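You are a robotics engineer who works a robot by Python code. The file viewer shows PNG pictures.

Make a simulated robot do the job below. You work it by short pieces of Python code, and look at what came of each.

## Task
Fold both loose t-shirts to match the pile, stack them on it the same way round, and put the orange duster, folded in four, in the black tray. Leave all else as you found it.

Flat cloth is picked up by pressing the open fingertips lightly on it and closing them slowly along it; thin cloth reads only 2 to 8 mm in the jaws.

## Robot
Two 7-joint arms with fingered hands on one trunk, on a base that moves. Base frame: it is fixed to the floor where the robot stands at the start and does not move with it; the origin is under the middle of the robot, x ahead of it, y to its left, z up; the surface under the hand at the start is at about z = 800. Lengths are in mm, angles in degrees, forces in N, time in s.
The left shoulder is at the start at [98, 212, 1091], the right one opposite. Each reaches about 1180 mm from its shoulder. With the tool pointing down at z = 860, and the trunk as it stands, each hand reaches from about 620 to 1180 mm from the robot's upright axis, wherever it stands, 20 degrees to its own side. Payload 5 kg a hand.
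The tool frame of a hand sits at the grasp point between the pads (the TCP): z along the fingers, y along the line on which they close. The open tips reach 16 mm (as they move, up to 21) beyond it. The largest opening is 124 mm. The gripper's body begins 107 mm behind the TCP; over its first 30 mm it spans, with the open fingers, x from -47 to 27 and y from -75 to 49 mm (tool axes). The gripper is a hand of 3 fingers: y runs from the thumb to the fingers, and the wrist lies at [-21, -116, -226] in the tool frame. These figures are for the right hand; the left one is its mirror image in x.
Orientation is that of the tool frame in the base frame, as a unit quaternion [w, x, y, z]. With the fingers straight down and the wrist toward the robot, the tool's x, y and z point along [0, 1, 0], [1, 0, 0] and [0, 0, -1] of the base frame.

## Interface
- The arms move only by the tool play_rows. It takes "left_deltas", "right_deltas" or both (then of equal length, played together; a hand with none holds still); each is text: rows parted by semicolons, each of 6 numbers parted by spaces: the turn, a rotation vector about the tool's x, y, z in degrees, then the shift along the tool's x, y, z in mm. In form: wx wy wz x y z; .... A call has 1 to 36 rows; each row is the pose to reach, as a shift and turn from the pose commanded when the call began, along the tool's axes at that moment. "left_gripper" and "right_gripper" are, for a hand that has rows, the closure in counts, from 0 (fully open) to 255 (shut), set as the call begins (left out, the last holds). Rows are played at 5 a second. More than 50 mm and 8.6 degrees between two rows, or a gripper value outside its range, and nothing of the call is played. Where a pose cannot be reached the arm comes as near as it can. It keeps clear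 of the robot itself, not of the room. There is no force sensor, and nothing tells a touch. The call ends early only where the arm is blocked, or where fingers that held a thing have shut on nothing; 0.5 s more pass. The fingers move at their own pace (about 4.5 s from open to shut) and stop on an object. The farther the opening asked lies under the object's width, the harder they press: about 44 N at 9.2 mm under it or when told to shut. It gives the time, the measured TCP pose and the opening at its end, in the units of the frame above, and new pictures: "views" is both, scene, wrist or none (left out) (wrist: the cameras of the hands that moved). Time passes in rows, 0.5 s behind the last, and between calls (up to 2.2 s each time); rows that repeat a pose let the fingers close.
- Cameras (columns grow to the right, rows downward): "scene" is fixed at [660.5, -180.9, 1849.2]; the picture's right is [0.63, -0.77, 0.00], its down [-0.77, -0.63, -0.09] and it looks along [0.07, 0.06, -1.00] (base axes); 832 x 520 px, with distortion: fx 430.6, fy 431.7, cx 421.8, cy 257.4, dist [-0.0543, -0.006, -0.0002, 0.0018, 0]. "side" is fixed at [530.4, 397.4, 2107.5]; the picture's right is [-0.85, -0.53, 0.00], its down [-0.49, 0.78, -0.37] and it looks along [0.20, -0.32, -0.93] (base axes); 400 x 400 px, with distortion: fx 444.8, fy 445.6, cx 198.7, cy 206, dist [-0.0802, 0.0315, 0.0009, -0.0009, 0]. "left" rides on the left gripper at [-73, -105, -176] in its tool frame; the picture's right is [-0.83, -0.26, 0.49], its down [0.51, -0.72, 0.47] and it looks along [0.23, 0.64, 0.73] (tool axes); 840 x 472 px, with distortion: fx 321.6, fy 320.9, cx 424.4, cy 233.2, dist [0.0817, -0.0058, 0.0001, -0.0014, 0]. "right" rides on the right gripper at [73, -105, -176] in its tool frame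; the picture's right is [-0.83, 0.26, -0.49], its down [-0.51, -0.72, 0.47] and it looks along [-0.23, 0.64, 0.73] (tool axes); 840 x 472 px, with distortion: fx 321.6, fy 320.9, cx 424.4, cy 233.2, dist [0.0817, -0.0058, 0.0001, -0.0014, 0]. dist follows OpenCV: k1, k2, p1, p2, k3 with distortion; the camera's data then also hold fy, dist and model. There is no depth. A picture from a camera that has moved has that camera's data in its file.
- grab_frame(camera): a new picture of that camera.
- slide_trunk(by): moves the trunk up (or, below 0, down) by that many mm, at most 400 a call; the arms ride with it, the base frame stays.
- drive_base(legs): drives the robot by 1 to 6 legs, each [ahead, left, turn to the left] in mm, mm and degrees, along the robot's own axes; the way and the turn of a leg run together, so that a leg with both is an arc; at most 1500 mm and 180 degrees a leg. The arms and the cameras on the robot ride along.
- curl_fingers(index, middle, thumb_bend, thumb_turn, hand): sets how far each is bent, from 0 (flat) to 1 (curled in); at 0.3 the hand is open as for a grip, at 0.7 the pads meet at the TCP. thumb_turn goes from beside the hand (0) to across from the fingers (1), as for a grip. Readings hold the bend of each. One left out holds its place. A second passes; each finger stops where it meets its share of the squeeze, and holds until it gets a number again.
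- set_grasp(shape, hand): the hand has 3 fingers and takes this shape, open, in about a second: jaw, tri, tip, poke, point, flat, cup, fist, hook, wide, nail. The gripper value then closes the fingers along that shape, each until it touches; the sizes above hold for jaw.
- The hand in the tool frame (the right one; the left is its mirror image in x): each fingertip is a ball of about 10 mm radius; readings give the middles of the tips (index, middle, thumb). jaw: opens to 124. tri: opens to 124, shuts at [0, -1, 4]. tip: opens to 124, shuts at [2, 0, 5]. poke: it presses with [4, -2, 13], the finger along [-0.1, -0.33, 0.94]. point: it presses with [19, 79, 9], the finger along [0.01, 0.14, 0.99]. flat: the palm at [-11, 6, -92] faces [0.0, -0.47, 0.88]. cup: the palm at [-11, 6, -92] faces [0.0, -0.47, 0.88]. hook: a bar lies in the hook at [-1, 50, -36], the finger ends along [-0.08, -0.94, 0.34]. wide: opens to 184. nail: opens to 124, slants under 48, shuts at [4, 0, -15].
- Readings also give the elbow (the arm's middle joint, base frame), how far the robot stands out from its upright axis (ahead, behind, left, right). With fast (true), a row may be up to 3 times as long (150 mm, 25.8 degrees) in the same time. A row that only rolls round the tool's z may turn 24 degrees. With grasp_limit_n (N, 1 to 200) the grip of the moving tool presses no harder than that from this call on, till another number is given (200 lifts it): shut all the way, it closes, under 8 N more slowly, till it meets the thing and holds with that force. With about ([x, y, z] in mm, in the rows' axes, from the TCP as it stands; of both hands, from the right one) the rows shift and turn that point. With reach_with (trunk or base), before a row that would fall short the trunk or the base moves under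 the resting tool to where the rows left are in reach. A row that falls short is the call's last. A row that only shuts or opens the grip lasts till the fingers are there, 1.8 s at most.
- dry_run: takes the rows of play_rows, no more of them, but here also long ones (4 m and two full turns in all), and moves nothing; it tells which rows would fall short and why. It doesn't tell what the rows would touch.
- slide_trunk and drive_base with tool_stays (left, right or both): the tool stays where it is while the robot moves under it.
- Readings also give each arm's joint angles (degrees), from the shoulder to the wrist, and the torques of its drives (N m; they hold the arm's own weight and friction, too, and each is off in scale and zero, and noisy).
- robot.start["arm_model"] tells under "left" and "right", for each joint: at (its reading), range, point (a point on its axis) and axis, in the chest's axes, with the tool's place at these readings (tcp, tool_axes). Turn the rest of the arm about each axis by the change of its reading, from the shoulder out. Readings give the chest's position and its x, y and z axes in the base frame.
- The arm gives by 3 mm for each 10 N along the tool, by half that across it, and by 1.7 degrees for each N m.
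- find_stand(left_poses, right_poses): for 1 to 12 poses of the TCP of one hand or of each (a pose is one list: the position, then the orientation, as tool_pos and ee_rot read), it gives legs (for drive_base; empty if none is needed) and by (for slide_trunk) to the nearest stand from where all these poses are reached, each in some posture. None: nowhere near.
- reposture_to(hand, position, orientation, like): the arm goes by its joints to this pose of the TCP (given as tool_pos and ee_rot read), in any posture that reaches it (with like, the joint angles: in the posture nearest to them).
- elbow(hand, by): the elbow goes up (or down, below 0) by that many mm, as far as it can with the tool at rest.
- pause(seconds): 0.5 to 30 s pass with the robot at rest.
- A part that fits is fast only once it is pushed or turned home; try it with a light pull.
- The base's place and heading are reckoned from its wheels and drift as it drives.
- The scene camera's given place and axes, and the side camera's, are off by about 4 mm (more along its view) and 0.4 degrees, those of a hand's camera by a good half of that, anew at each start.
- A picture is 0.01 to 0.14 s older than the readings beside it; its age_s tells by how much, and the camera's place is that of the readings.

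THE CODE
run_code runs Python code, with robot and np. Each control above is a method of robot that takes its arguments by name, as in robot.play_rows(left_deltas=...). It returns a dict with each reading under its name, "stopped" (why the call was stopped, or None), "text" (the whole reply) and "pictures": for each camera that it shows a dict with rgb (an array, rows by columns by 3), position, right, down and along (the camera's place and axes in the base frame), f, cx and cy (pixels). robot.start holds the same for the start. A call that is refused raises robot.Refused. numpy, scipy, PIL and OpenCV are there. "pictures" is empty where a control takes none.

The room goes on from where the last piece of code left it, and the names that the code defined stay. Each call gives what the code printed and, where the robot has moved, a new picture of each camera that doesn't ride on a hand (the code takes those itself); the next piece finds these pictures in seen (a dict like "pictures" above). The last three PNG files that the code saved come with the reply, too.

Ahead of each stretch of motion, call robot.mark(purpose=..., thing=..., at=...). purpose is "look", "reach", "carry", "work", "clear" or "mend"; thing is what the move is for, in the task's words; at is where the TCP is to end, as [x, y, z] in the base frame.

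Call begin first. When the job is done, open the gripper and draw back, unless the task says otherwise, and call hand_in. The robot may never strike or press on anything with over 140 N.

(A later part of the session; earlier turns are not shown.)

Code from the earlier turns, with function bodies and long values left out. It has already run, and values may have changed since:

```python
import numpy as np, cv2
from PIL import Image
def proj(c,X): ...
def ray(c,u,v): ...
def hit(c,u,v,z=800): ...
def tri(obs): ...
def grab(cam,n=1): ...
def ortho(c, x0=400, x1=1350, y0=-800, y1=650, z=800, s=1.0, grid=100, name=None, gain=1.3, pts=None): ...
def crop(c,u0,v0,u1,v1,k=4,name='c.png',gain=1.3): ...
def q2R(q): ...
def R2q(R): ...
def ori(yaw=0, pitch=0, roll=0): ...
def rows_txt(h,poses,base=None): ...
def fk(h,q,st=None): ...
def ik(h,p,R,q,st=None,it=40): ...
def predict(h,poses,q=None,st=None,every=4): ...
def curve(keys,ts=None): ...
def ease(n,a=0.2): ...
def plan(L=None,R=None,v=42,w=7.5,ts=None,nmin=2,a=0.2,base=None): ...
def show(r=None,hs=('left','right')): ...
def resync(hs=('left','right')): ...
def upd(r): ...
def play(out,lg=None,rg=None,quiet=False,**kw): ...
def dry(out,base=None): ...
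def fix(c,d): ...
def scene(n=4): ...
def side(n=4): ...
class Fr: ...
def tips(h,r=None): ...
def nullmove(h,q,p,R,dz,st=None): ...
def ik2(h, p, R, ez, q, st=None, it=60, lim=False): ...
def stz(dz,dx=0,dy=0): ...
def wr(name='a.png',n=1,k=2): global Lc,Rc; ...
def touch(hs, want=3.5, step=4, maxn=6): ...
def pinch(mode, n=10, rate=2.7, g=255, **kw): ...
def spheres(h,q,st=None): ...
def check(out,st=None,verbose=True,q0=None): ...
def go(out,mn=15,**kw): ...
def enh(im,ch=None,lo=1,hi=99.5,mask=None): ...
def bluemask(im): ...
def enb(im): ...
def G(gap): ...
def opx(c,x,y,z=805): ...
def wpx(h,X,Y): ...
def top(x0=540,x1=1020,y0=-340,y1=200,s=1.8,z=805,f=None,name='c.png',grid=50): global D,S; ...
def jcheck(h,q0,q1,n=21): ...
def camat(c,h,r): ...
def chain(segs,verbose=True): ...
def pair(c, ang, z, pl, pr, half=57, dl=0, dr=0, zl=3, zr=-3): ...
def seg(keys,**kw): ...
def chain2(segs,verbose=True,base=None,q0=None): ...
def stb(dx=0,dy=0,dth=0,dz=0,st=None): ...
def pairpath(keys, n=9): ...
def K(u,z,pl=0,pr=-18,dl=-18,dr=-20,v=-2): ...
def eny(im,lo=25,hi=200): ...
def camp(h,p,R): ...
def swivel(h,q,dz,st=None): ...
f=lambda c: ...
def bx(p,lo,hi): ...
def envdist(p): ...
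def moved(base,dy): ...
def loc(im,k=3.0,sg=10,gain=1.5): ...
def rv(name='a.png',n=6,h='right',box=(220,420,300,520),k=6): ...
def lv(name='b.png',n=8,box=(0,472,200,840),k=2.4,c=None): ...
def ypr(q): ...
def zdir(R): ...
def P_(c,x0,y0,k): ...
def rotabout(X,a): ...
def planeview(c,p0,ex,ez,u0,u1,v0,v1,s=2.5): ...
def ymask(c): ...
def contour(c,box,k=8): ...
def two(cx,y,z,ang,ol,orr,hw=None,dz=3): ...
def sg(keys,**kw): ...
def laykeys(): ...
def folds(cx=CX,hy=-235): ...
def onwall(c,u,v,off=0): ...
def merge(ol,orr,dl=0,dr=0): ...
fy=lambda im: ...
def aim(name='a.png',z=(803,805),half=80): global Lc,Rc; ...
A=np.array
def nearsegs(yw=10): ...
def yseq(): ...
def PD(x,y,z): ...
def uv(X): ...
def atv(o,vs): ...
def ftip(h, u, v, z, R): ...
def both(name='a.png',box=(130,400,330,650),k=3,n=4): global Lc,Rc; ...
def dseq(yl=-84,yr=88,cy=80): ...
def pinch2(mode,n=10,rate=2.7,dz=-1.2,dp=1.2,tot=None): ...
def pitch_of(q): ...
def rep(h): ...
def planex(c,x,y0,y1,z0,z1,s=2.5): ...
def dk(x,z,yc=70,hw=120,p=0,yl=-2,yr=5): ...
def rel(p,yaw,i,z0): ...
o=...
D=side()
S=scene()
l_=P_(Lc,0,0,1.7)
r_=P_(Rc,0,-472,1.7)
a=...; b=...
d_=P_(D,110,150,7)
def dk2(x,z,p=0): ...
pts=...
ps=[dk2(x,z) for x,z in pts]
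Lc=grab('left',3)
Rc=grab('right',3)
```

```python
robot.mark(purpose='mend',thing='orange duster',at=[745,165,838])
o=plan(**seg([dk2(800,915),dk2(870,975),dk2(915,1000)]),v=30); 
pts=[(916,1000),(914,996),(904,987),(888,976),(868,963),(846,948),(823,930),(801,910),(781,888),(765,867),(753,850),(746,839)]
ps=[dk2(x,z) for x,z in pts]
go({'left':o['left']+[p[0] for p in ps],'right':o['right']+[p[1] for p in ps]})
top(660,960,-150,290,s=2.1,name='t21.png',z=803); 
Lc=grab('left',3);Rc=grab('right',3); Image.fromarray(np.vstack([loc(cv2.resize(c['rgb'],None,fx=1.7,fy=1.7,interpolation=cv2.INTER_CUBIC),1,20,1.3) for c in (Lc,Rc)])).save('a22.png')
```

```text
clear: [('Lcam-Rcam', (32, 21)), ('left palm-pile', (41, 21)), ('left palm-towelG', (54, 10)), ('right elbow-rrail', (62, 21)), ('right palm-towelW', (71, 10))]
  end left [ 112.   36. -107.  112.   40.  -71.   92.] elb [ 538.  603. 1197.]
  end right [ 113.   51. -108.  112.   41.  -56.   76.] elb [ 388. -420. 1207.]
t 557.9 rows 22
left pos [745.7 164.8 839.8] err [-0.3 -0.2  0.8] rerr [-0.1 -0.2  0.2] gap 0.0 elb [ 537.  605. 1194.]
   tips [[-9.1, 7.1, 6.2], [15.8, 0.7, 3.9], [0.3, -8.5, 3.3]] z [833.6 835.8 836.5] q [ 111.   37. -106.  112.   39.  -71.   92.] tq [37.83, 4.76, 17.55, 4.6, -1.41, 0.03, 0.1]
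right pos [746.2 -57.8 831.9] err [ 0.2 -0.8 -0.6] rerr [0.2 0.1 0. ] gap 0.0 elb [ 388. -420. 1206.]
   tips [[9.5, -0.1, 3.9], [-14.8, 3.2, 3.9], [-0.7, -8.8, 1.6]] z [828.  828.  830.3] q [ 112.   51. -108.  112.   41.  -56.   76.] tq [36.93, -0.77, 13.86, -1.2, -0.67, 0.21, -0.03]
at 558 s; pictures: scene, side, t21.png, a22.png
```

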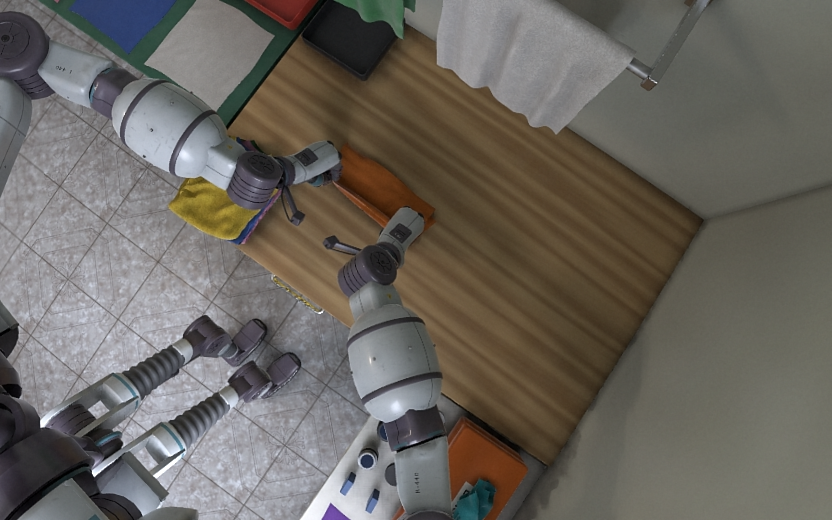

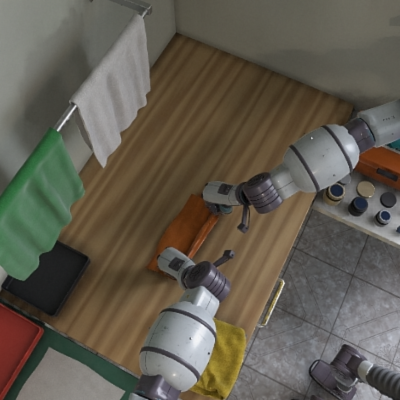

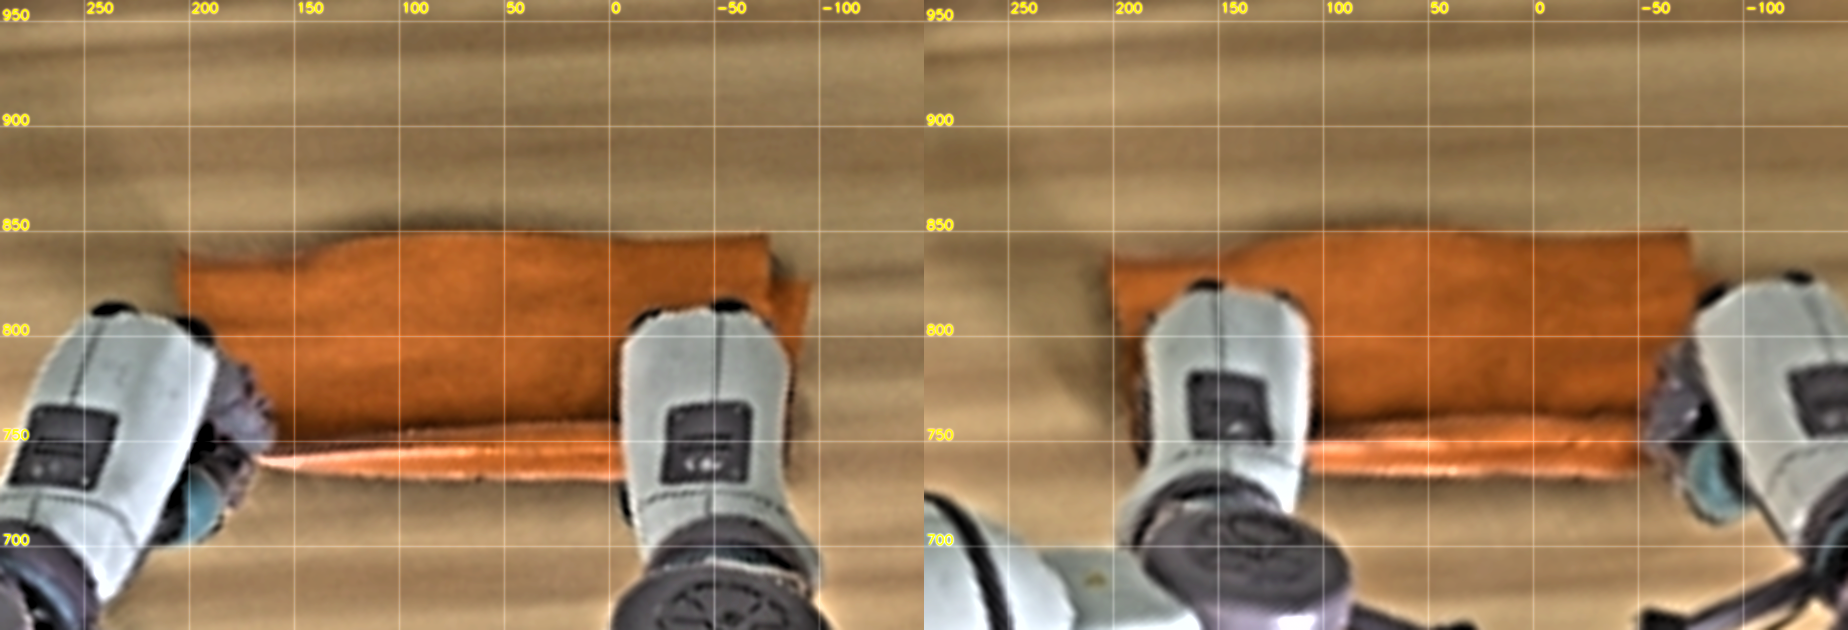

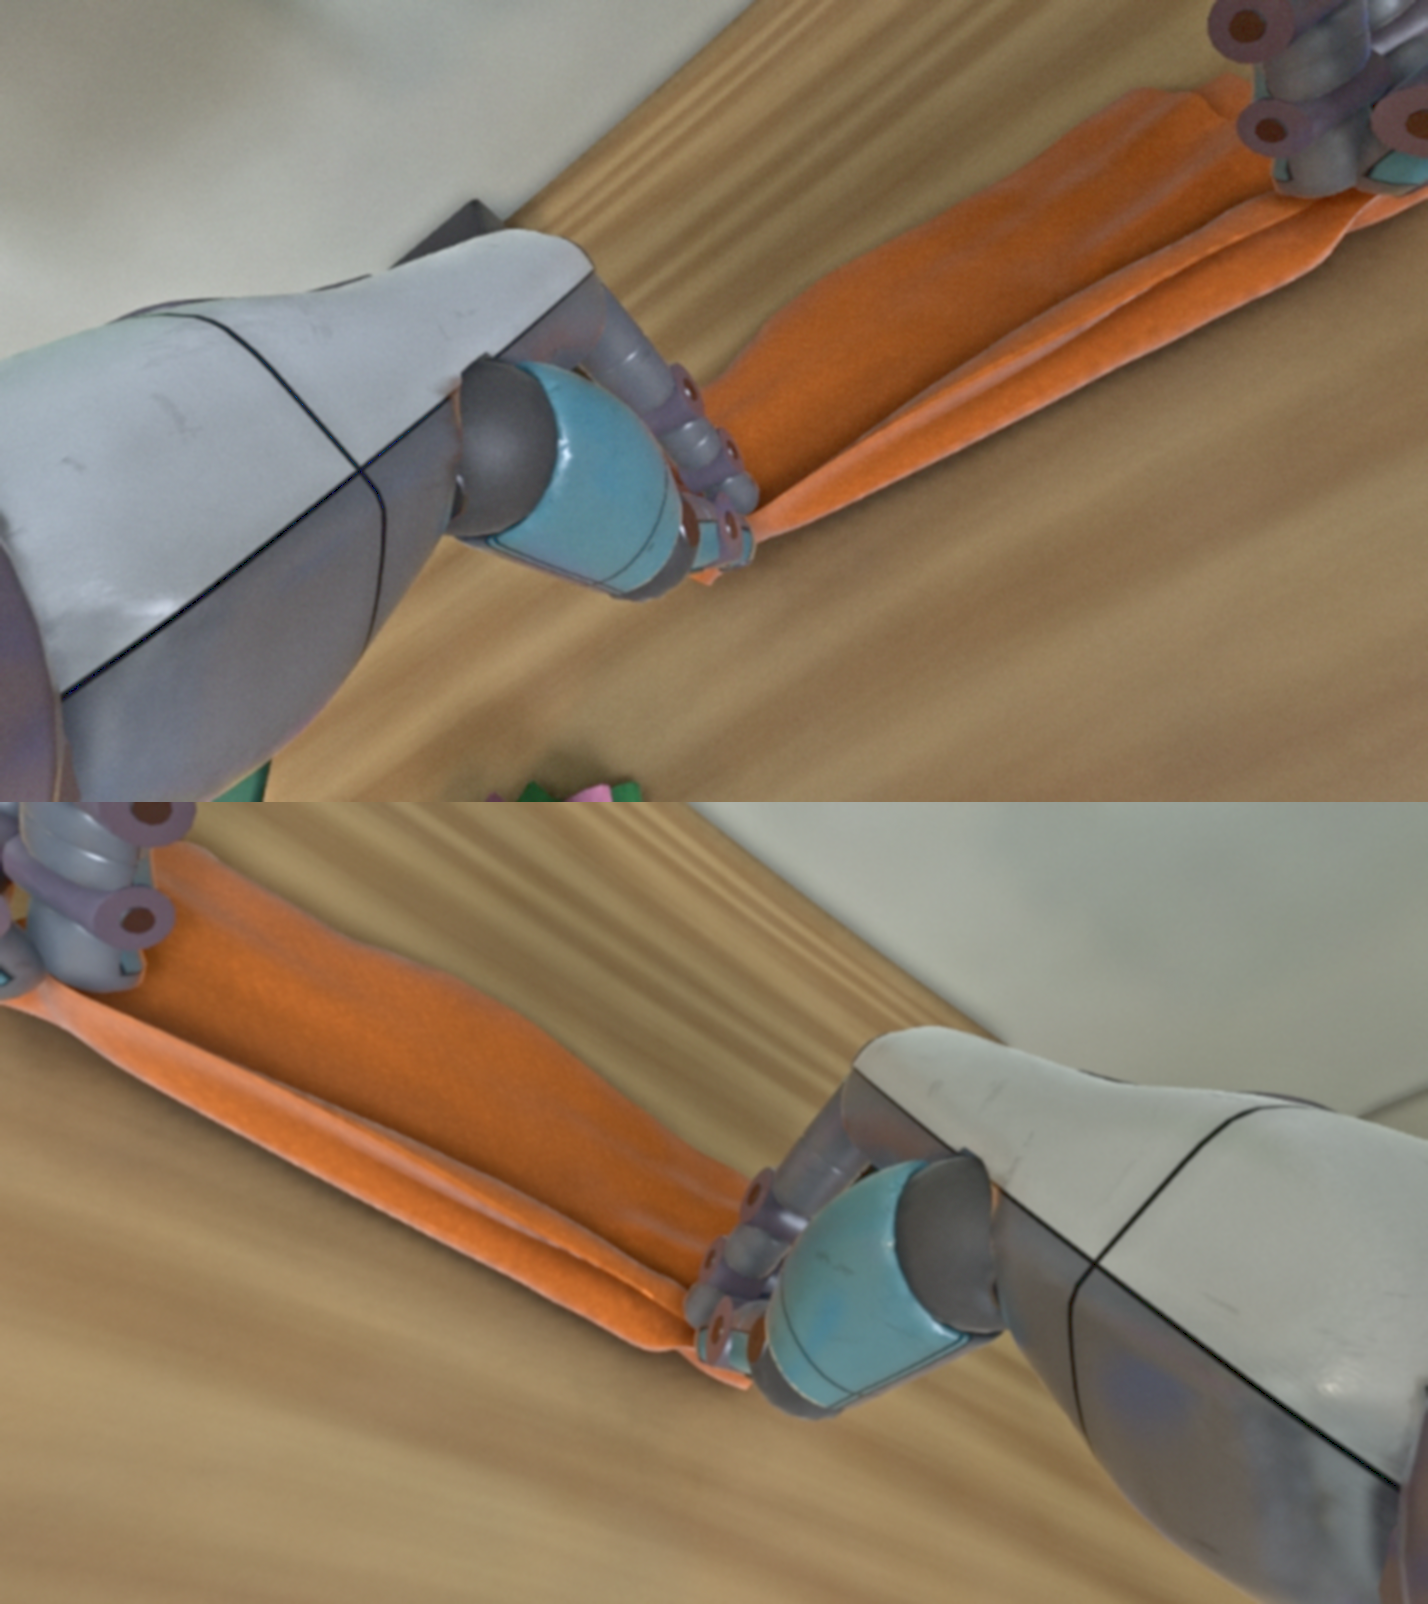

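```python
S=grab('scene',12); D=grab('side',12)
Image.fromarray(np.vstack([loc(ortho(c,780,890,-120,240,z=803,s=5,grid=1000,gain=1),2.5,30,1.5) for c in (S,D)])).save('z1.png')
Lc=grab('left',10);Rc=grab('right',10)
Image.fromarray(np.vstack([loc(ortho(c,780,890,-120,240,z=z,s=5,grid=50,gain=1),2.5,30,1.3) for c,z in ((Lc,805),(Rc,799))])).save('z2.png')
```

```text
at 558 s; pictures: z1.png, z2.png
```

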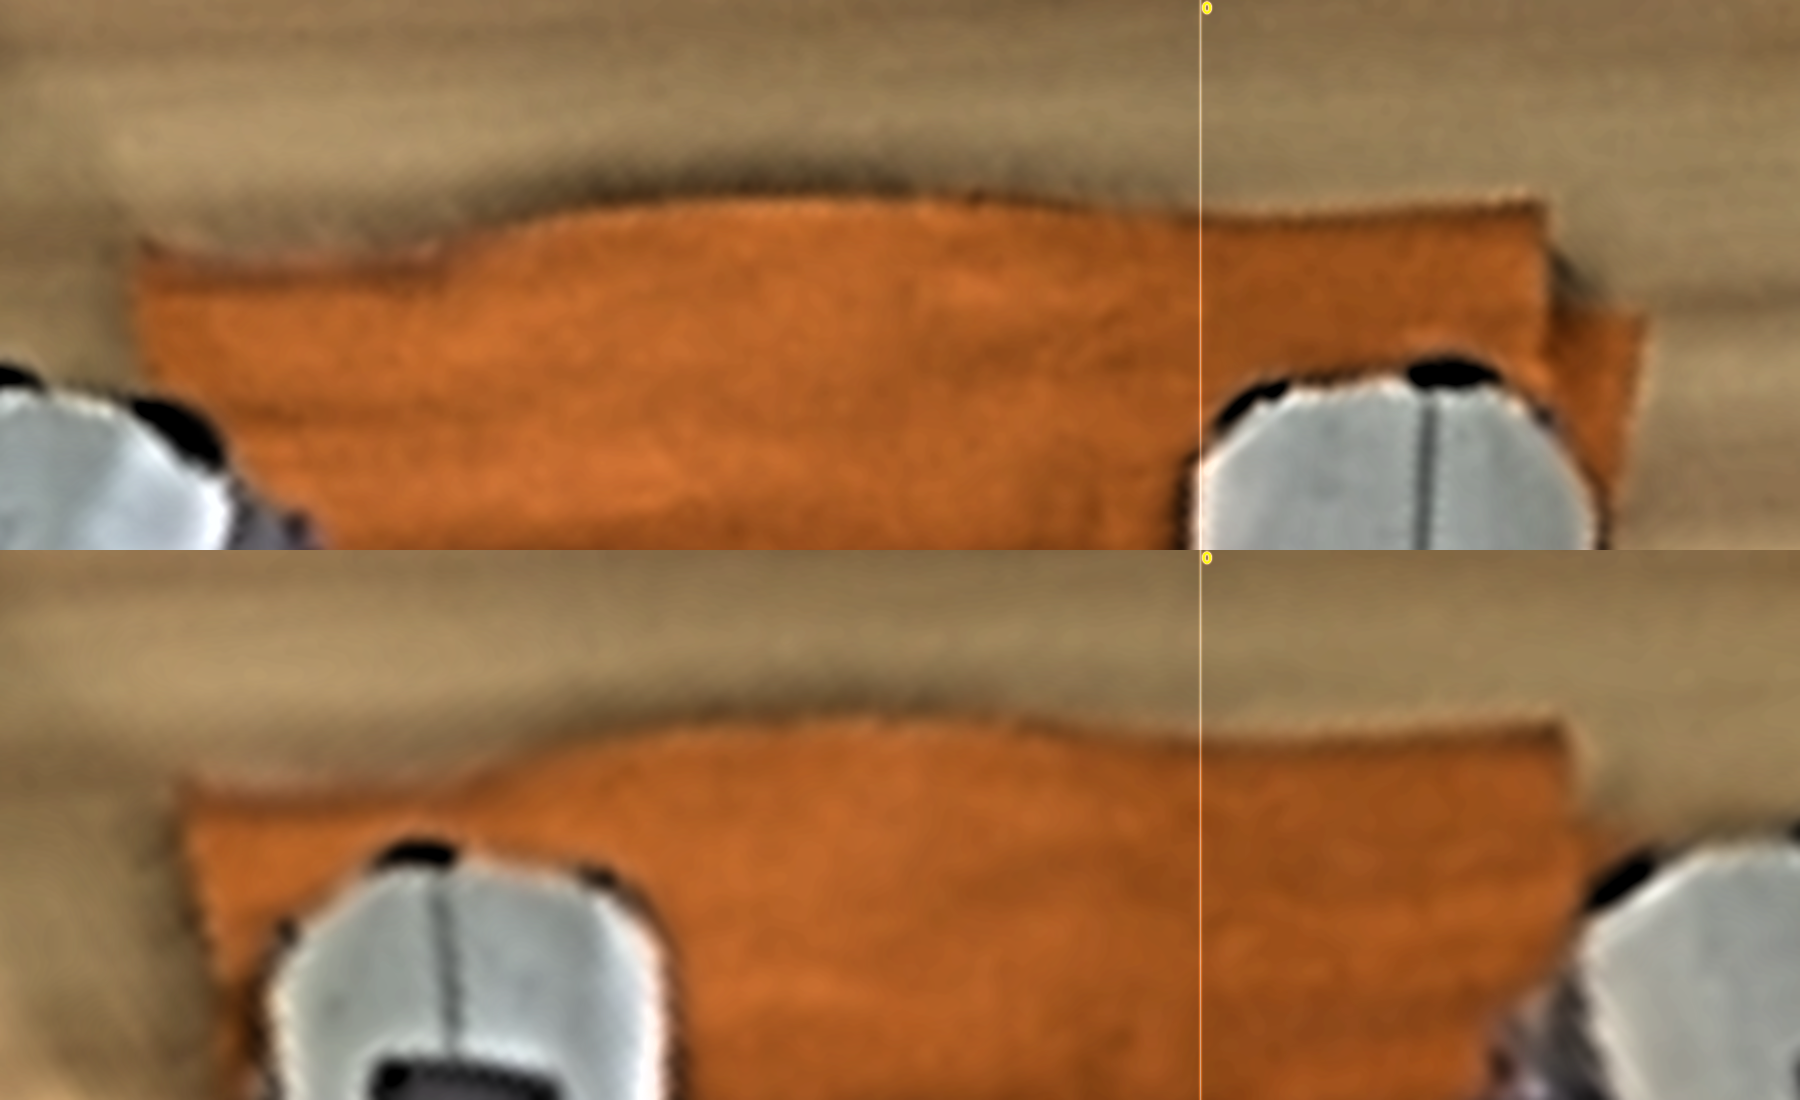

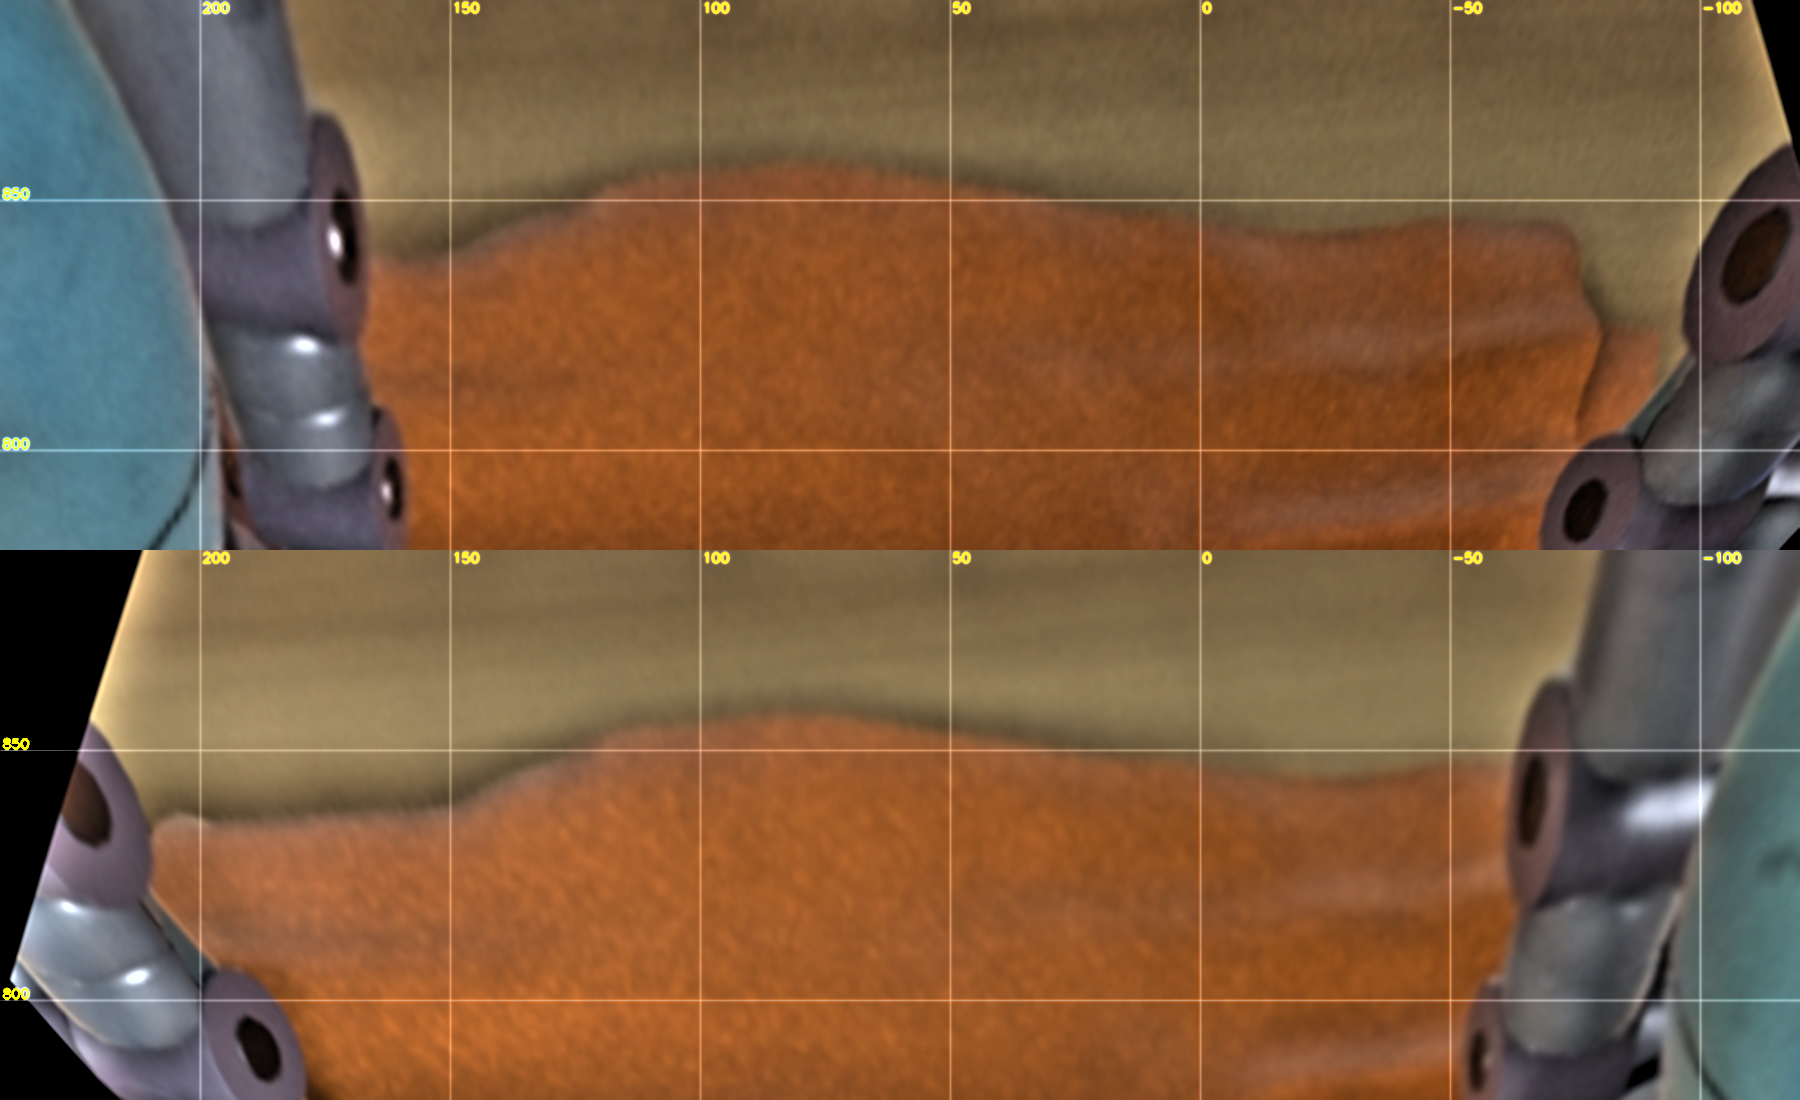

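```python
show()
```

```text
left pos [745.7 164.8 839.8] err [-0.3 -0.2  0.8] rerr [-0.1 -0.2  0.2] gap 0.0 elb [ 537.  605. 1194.]
   tips [[-9.1, 7.1, 6.2], [15.8, 0.7, 3.9], [0.3, -8.5, 3.3]] z [833.6 835.8 836.5] q [ 111.   37. -106.  112.   39.  -71.   92.] tq [37.83, 4.76, 17.55, 4.6, -1.41, 0.03, 0.1]
right pos [746.2 -57.8 831.9] err [ 0.2 -0.8 -0.6] rerr [0.2 0.1 0. ] gap 0.0 elb [ 388. -420. 1206.]
   tips [[9.5, -0.1, 3.9], [-14.8, 3.2, 3.9], [-0.7, -8.8, 1.6]] z [828.  828.  830.3] q [ 112.   51. -108.  112.   41.  -56.   76.] tq [36.93, -0.77, 13.86, -1.2, -0.67, 0.21, -0.03]
at 558 s; pictures: none, as the robot has not moved
```

```python
top(620,1000,-200,320,s=1.8,name='t200.png')
Lc=grab('left',4);Rc=grab('right',4)
Image.fromarray(np.vstack([Lc['rgb'],Rc['rgb']])).save('w200.png')
Image.fromarray(cv2.resize(S['rgb'],None,fx=2,fy=2,interpolation=cv2.INTER_CUBIC)).save('s200.png')
```

```text
at 558 s; pictures: t200.png, w200.png, s200.png
```

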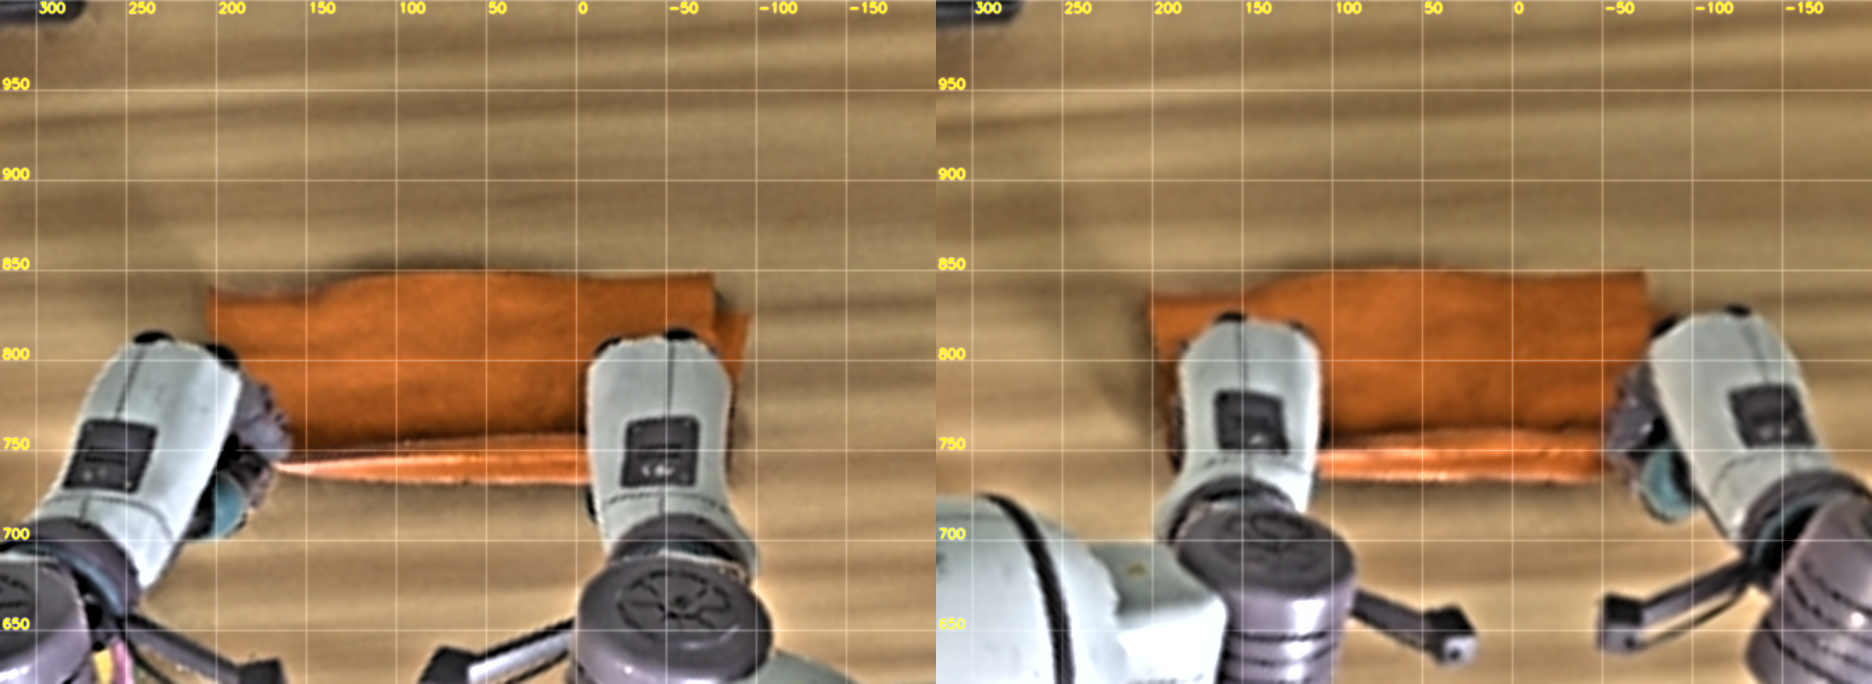

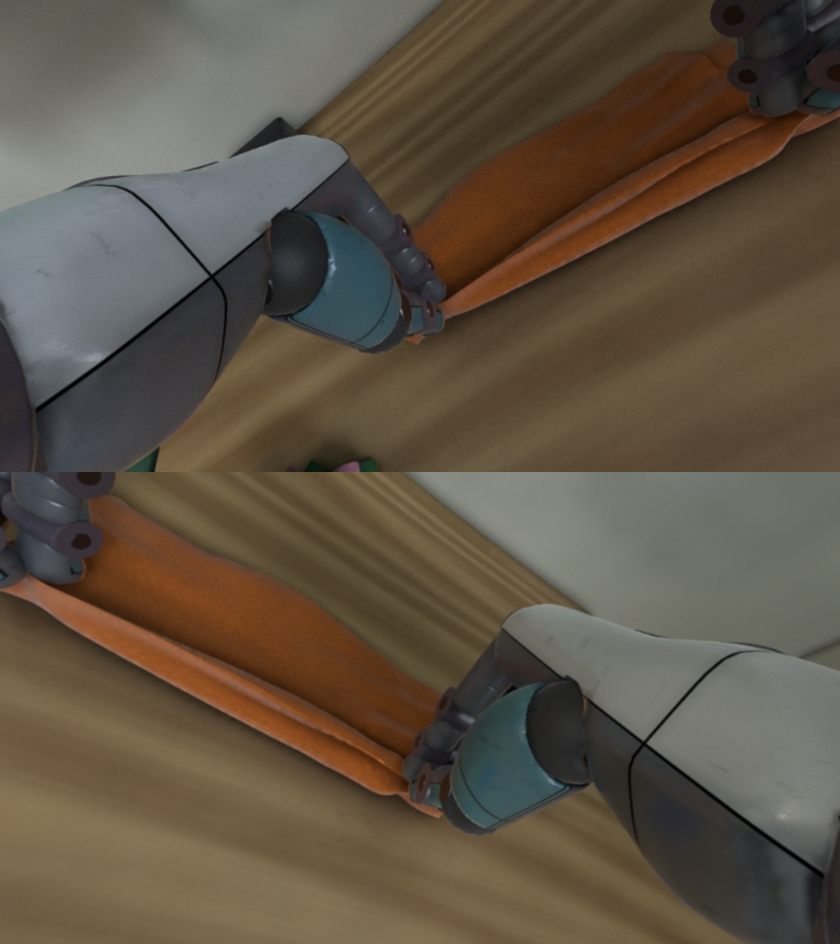

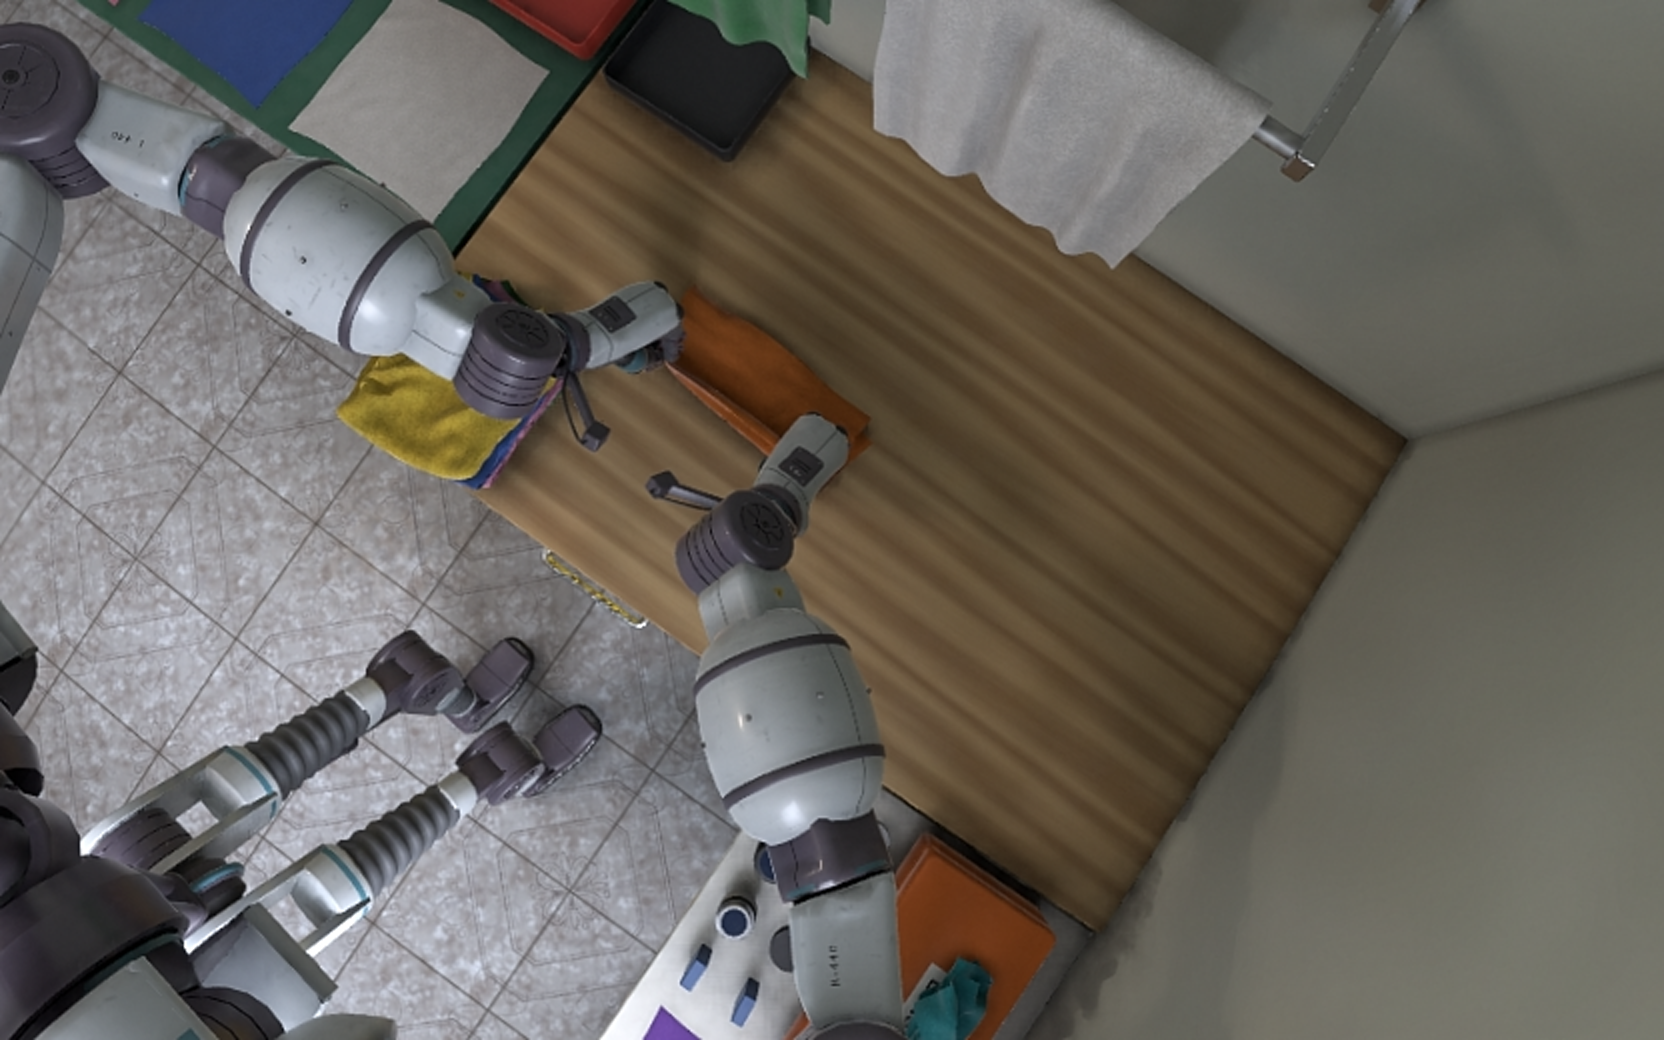

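```python
o=plan(L=[(A([715,156,828.]),ori(-2,2)),(A([675,146,826.]),ori(-2,5))],R=[(A([715,-66,821.]),ori(1,2)),(A([675,-76,819.]),ori(1,5))],v=14)
check(o)
Image.fromarray(np.hstack([enb(ortho(c,420,900,-150,470,z=860,s=1.5,grid=50)) for c in (S,D)])).save('p200.png')
```

```text
clear: [('right elbow-rrail', (25, 6)), ('Lcam-Rcam', (32, 1)), ('left palm-pile', (34, 2)), ('right jlim4', (82, 6)), ('right elbow-red', (84, 6))]
  end left [ 108.   35. -108.  122.   28.  -80.  102.] elb [ 539.  596. 1170.]
  end right [ 108.   59. -109.  123.   26.  -58.   84.] elb [ 331. -458. 1190.]
code21:5: RuntimeWarning: divide by zero encountered in divide
  a,b=np.percentile(g[m],[lo,hi]); g=np.clip((g-a)/(b-a),0,1)
code21:5: RuntimeWarning: invalid value encountered in divide
  a,b=np.percentile(g[m],[lo,hi]); g=np.clip((g-a)/(b-a),0,1)
code21:7: RuntimeWarning: invalid value encountered in cast
  return out.astype(np.uint8)
at 558 s; pictures: p200.png
```

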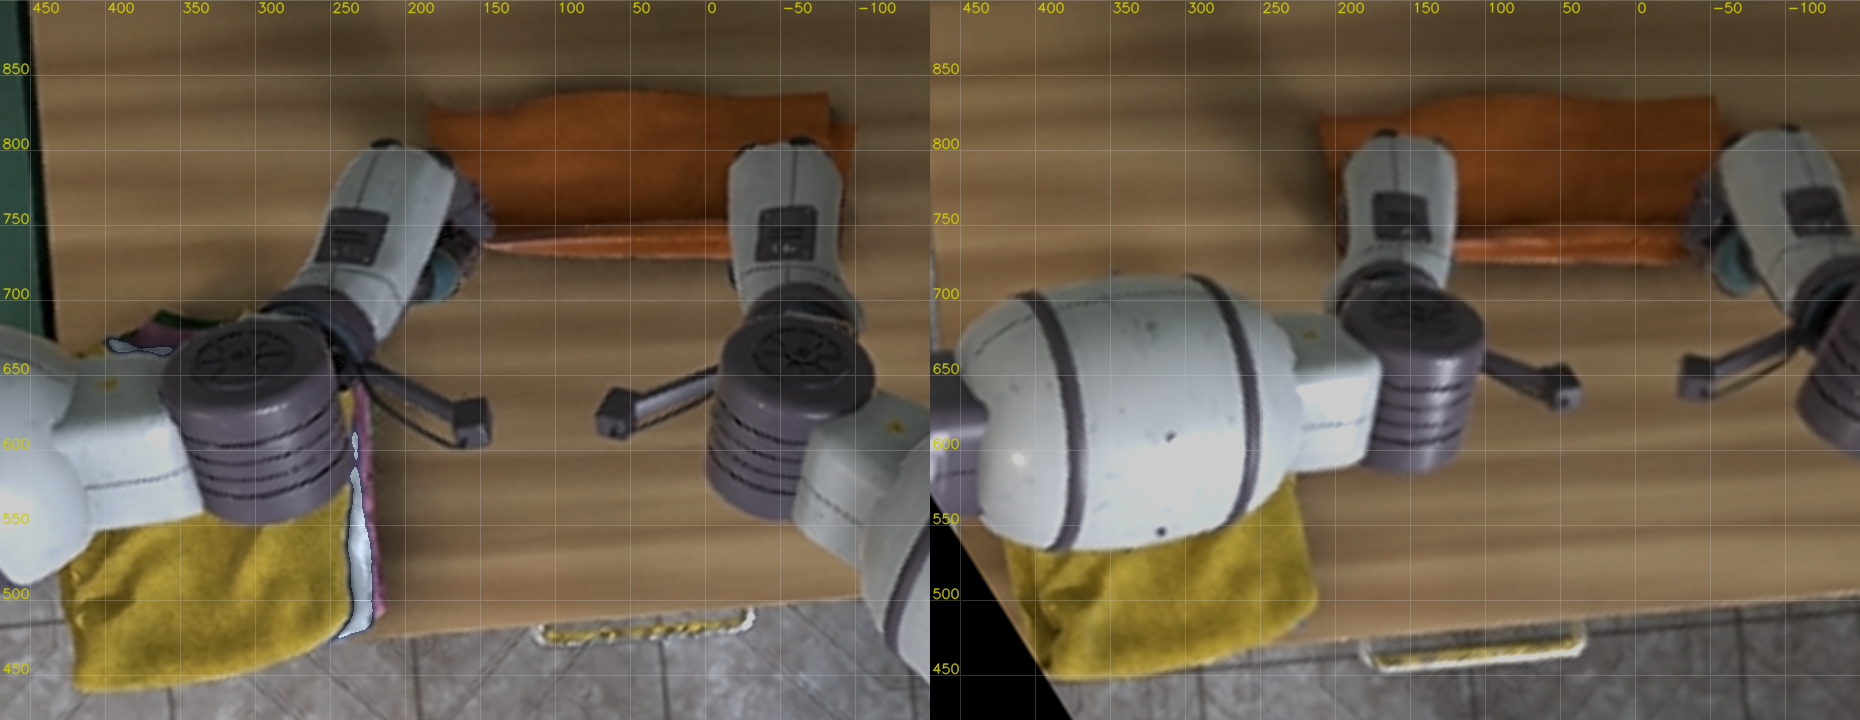

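```python
o=plan(L=[(A([720,160,829.]),ori(-2,2)),(A([684,153,826.]),ori(-2,5))],R=[(A([720,-62,822.]),ori(1,2)),(A([684,-69,819.]),ori(1,5))],v=14)
robot.mark(purpose='work',thing='orange duster',at=[684,153,826])
go(o,mn=25)
top(600,920,-160,280,s=2.1,name='t201.png')
Lc=grab('left',4);Rc=grab('right',4)
Image.fromarray(np.vstack([Lc['rgb'],Rc['rgb']])).save('w201.png')
```

```text
clear: [('left palm-pile', (32, 2)), ('right elbow-rrail', (32, 5)), ('Lcam-Rcam', (32, 0)), ('right palm-table', (85, 5)), ('right jlim4', (87, 5))]
  end left [ 109.   36. -108.  121.   29.  -79.  101.] elb [ 536.  602. 1173.]
  end right [ 108.   58. -109.  122.   27.  -58.   84.] elb [ 341. -451. 1189.]
t 559.6 rows 6
left pos [683.5 152.9 826.8] err [-0.5 -0.1  0.8] rerr [ 0.1 -0.2  0.2] gap 0.0 elb [ 535.  603. 1172.]
   tips [[-9.1, 7.1, 6.2], [15.8, 0.7, 3.9], [0.3, -8.5, 3.3]] z [821.3 822.9 822.8] q [ 109.   36. -108.  121.   29.  -78.  101.] tq [35.05, 4.56, 16.11, 6.83, -1.5, -0.31, 0.15]
right pos [684.8 -69.5 818.2] err [ 0.8 -0.5 -0.8] rerr [0.1 0.  0.1] gap 0.0 elb [ 342. -451. 1189.]
   tips [[9.5, -0.1, 3.9], [-14.8, 3.2, 3.9], [-0.7, -8.8, 1.6]] z [814.3 814.6 815.8] q [ 109.   58. -109.  122.   27.  -58.   84.] tq [31.52, 1.83, 13.19, 1.52, -0.87, -0.13, 0.17]
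at 560 s; pictures: scene, side, t201.png, w201.png
```

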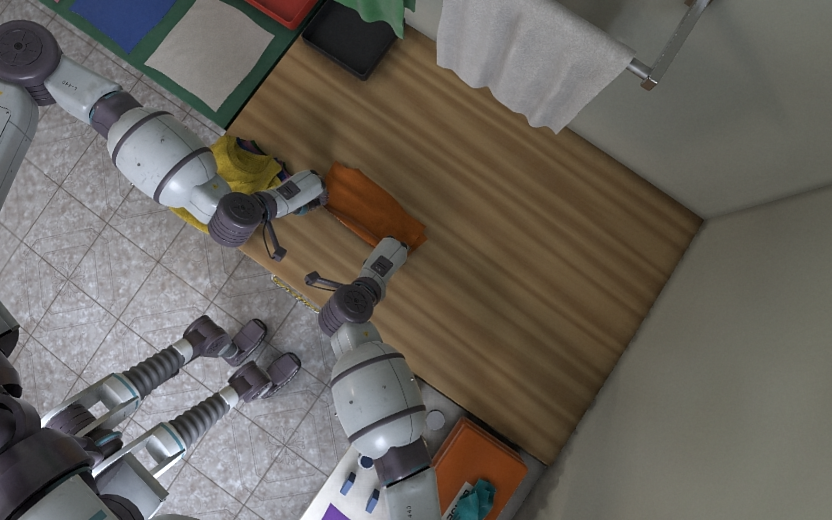

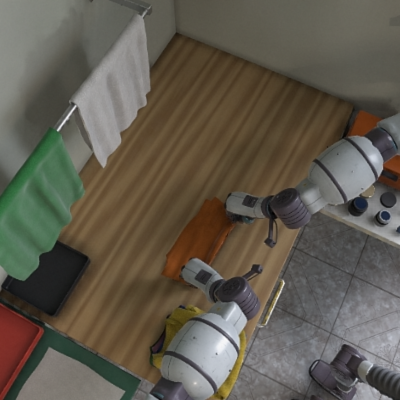

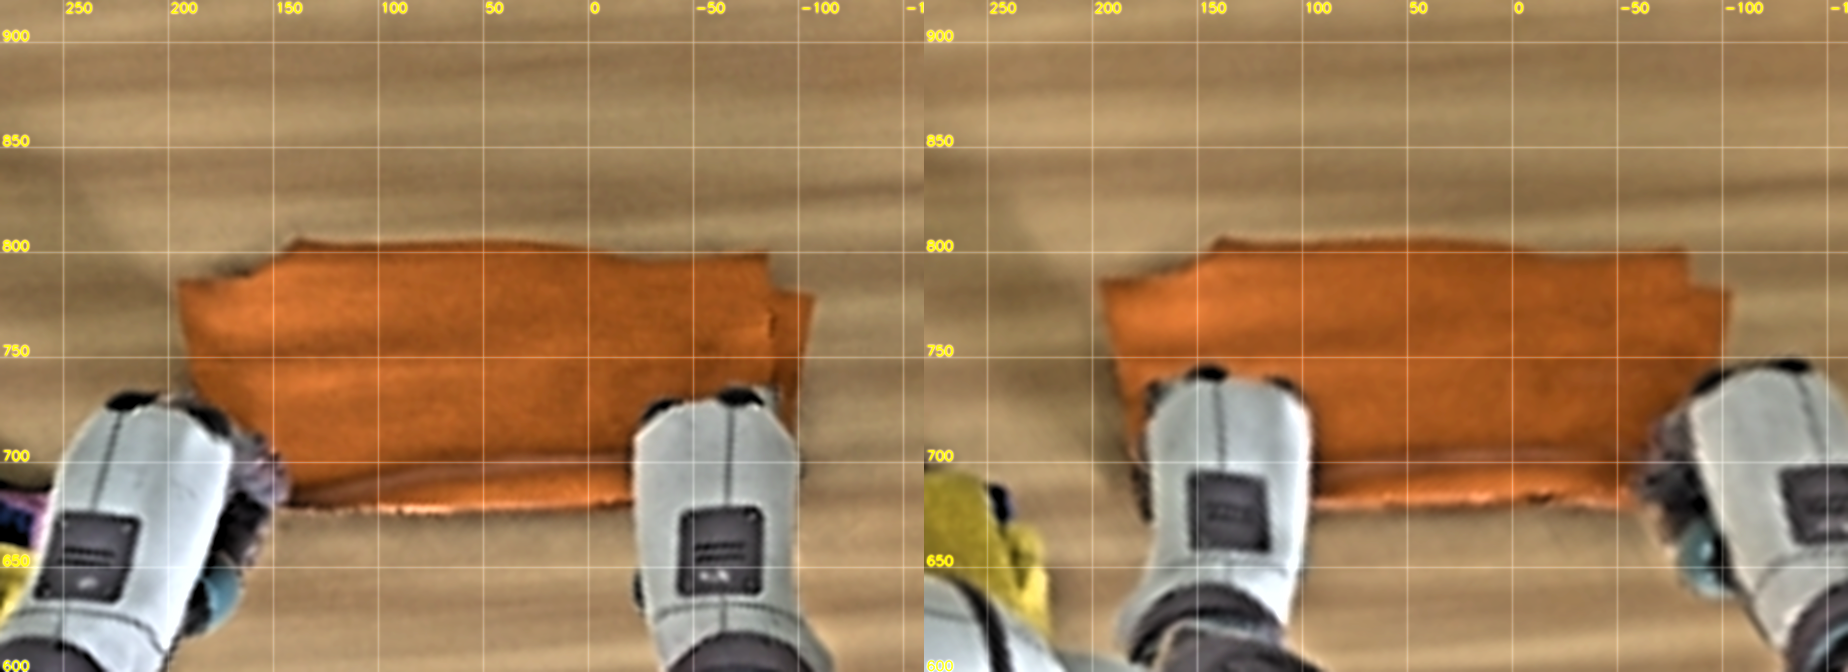

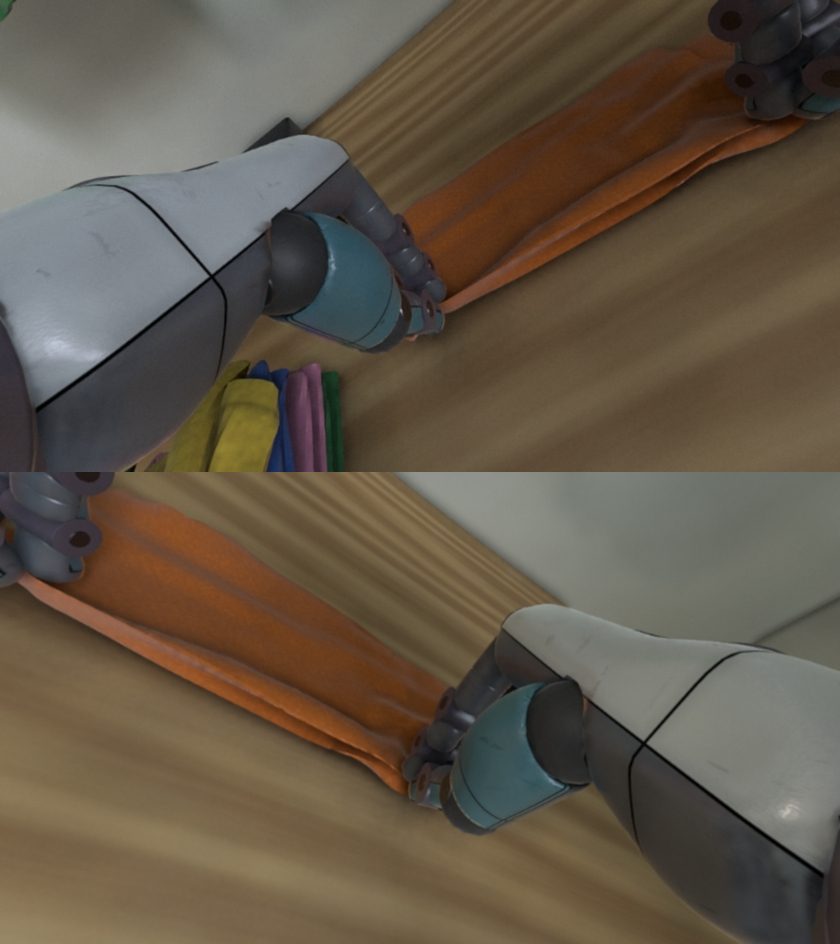

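```python
s1=dict(L=[(A([662,153,829.]),ori(-2,4))],R=[(A([662,-66,822.]),ori(1,4))],v=5,nmin=6)
s2=dict(L=[(A([665,148,870.]),ori(-10,3)),(A([720,110,910.]),ori(-50,0)),(A([742,48,890.]),ori(-88,0))],R=[(A([668,-62,865.]),ori(8,4)),(A([750,-95,900.]),ori(40,8)),(A([830,-160,900.]),ori(62,12))])
outs=chain2([s1,s2]); print(chain2.ms)
```

```text
clear: [('right elbow-rrail', (27, 5)), ('Lcam-Rcam', (30, 5)), ('left palm-pile', (35, 0)), ('right jlim4', (75, 5)), ('left jlim4', (81, 5))]
  end left [ 109.   36. -108.  124.   29.  -81.  102.] elb [ 535.  604. 1172.]
  end right [ 109.   59. -109.  125.   27.  -60.   84.] elb [ 334. -456. 1191.]
clear: [('right elbow-rrail', (4, 6)), ('Lcam-Rcam', (35, 0)), ('left palm-pile', (47, 0)), ('right elbow-red', (67, 5)), ('right jlim4', (71, 1))]
  end left [ 117.   29. -105.   93.  107.  -41.  -30.] elb [ 567.  546. 1230.]
  end right [110.  55. -98.  81. 132. -44. -64.] elb [ 363. -439. 1202.]
[27, 4]
at 560 s; pictures: none, as the robot has not moved
```

```python
s1=dict(L=[(A([662,153,829.]),ori(-2,4))],R=[(A([662,-62,822.]),ori(1,6))],v=5,nmin=6)
for R in ([(A([690,-50,865.]),ori(3,12)),(A([810,-50,880.]),ori(25,15)),(A([900,-110,880.]),ori(70,12))],
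          [(A([700,-50,860.]),ori(0,15)),(A([830,-50,875.]),ori(15,18)),(A([910,-100,880.]),ori(60,15))],
          [(A([700,-50,860.]),ori(0,15)),(A([830,-60,875.]),ori(15,18)),(A([900,-130,880.]),ori(50,20))]):
    s2=dict(L=[(A([665,150,870.]),ori(-8,3)),(A([710,125,910.]),ori(-45,0)),(A([742,48,890.]),ori(-88,0))],R=R)
    outs=chain2([s1,s2]); print(chain2.ms)
```

```text
clear: [('Lcam-Rcam', (26, 5)), ('right elbow-rrail', (28, 5)), ('left palm-pile', (35, 0)), ('right jlim4', (72, 5)), ('left jlim4', (81, 5))]
  end left [ 109.   36. -108.  124.   29.  -81.  102.] elb [ 535.  604. 1172.]
  end right [ 108.   59. -109.  126.   24.  -61.   86.] elb [ 333. -456. 1186.]
clear: [('right jlim3', (0, 9)), ('right elbow-rrail', (27, 2)), ('Lcam-Rcam', (27, 0)), ('left palm-pile', (46, 0)), ('right jlim4', (67, 1))]
  end left [ 117.   29. -105.   93.  107.  -41.  -30.] elb [ 567.  547. 1230.]
  end right [ 131.   30. -147.   63.   13.   47.   77.] elb [ 491. -300. 1311.]
[26, 0]
clear: [('Lcam-Rcam', (26, 5)), ('right elbow-rrail', (28, 5)), ('left palm-pile', (35, 0)), ('right jlim4', (72, 5)), ('left jlim4', (81, 5))]
  end left [ 109.   36. -108.  124.   29.  -81.  102.] elb [ 535.  604. 1172.]
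  end right [ 108.   59. -109.  126.   24.  -61.   86.] elb [ 333. -456. 1186.]
clear: [('right jlim3', (0, 11)), ('Lcam-Rcam', (27, 0)), ('right elbow-rrail', (29, 0)), ('left palm-pile', (46, 0)), ('right jlim4', (68, 1))]
  end left [ 117.   29. -105.   93.  107.  -41.  -30.] elb [ 567.  547. 1230.]
  end right [ 132.   32. -147.   68.   21.   37.   76.] elb [ 482. -312. 1318.]
[26, 0]
clear: [('Lcam-Rcam', (26, 5)), ('right elbow-rrail', (28, 5)), ('left palm-pile', (35, 0)), ('right jlim4', (72, 5)), ('left jlim4', (81, 5))]
  end left [ 109.   36. -108.  124.   29.  -81.  102.] elb [ 535.  604. 1172.]
  end right [ 108.   59. -109.  126.   24.  -61.   86.] elb [ 333. -456. 1186.]
clear: [('right jlim3', (1, 14)), ('Lcam-Rcam', (27, 0)), ('right elbow-rrail', (29, 0)), ('left palm-pile', (46, 0)), ('right jlim4', (68, 1))]
  end left [ 117.   29. -105.   93.  107.  -41.  -30.] elb [ 567.  547. 1230.]
  end right [ 133.   38. -147.   76.   33.   28.   67.] elb [ 450. -353. 1319.]
[26, 1]
at 560 s; pictures: none, as the robot has not moved
```

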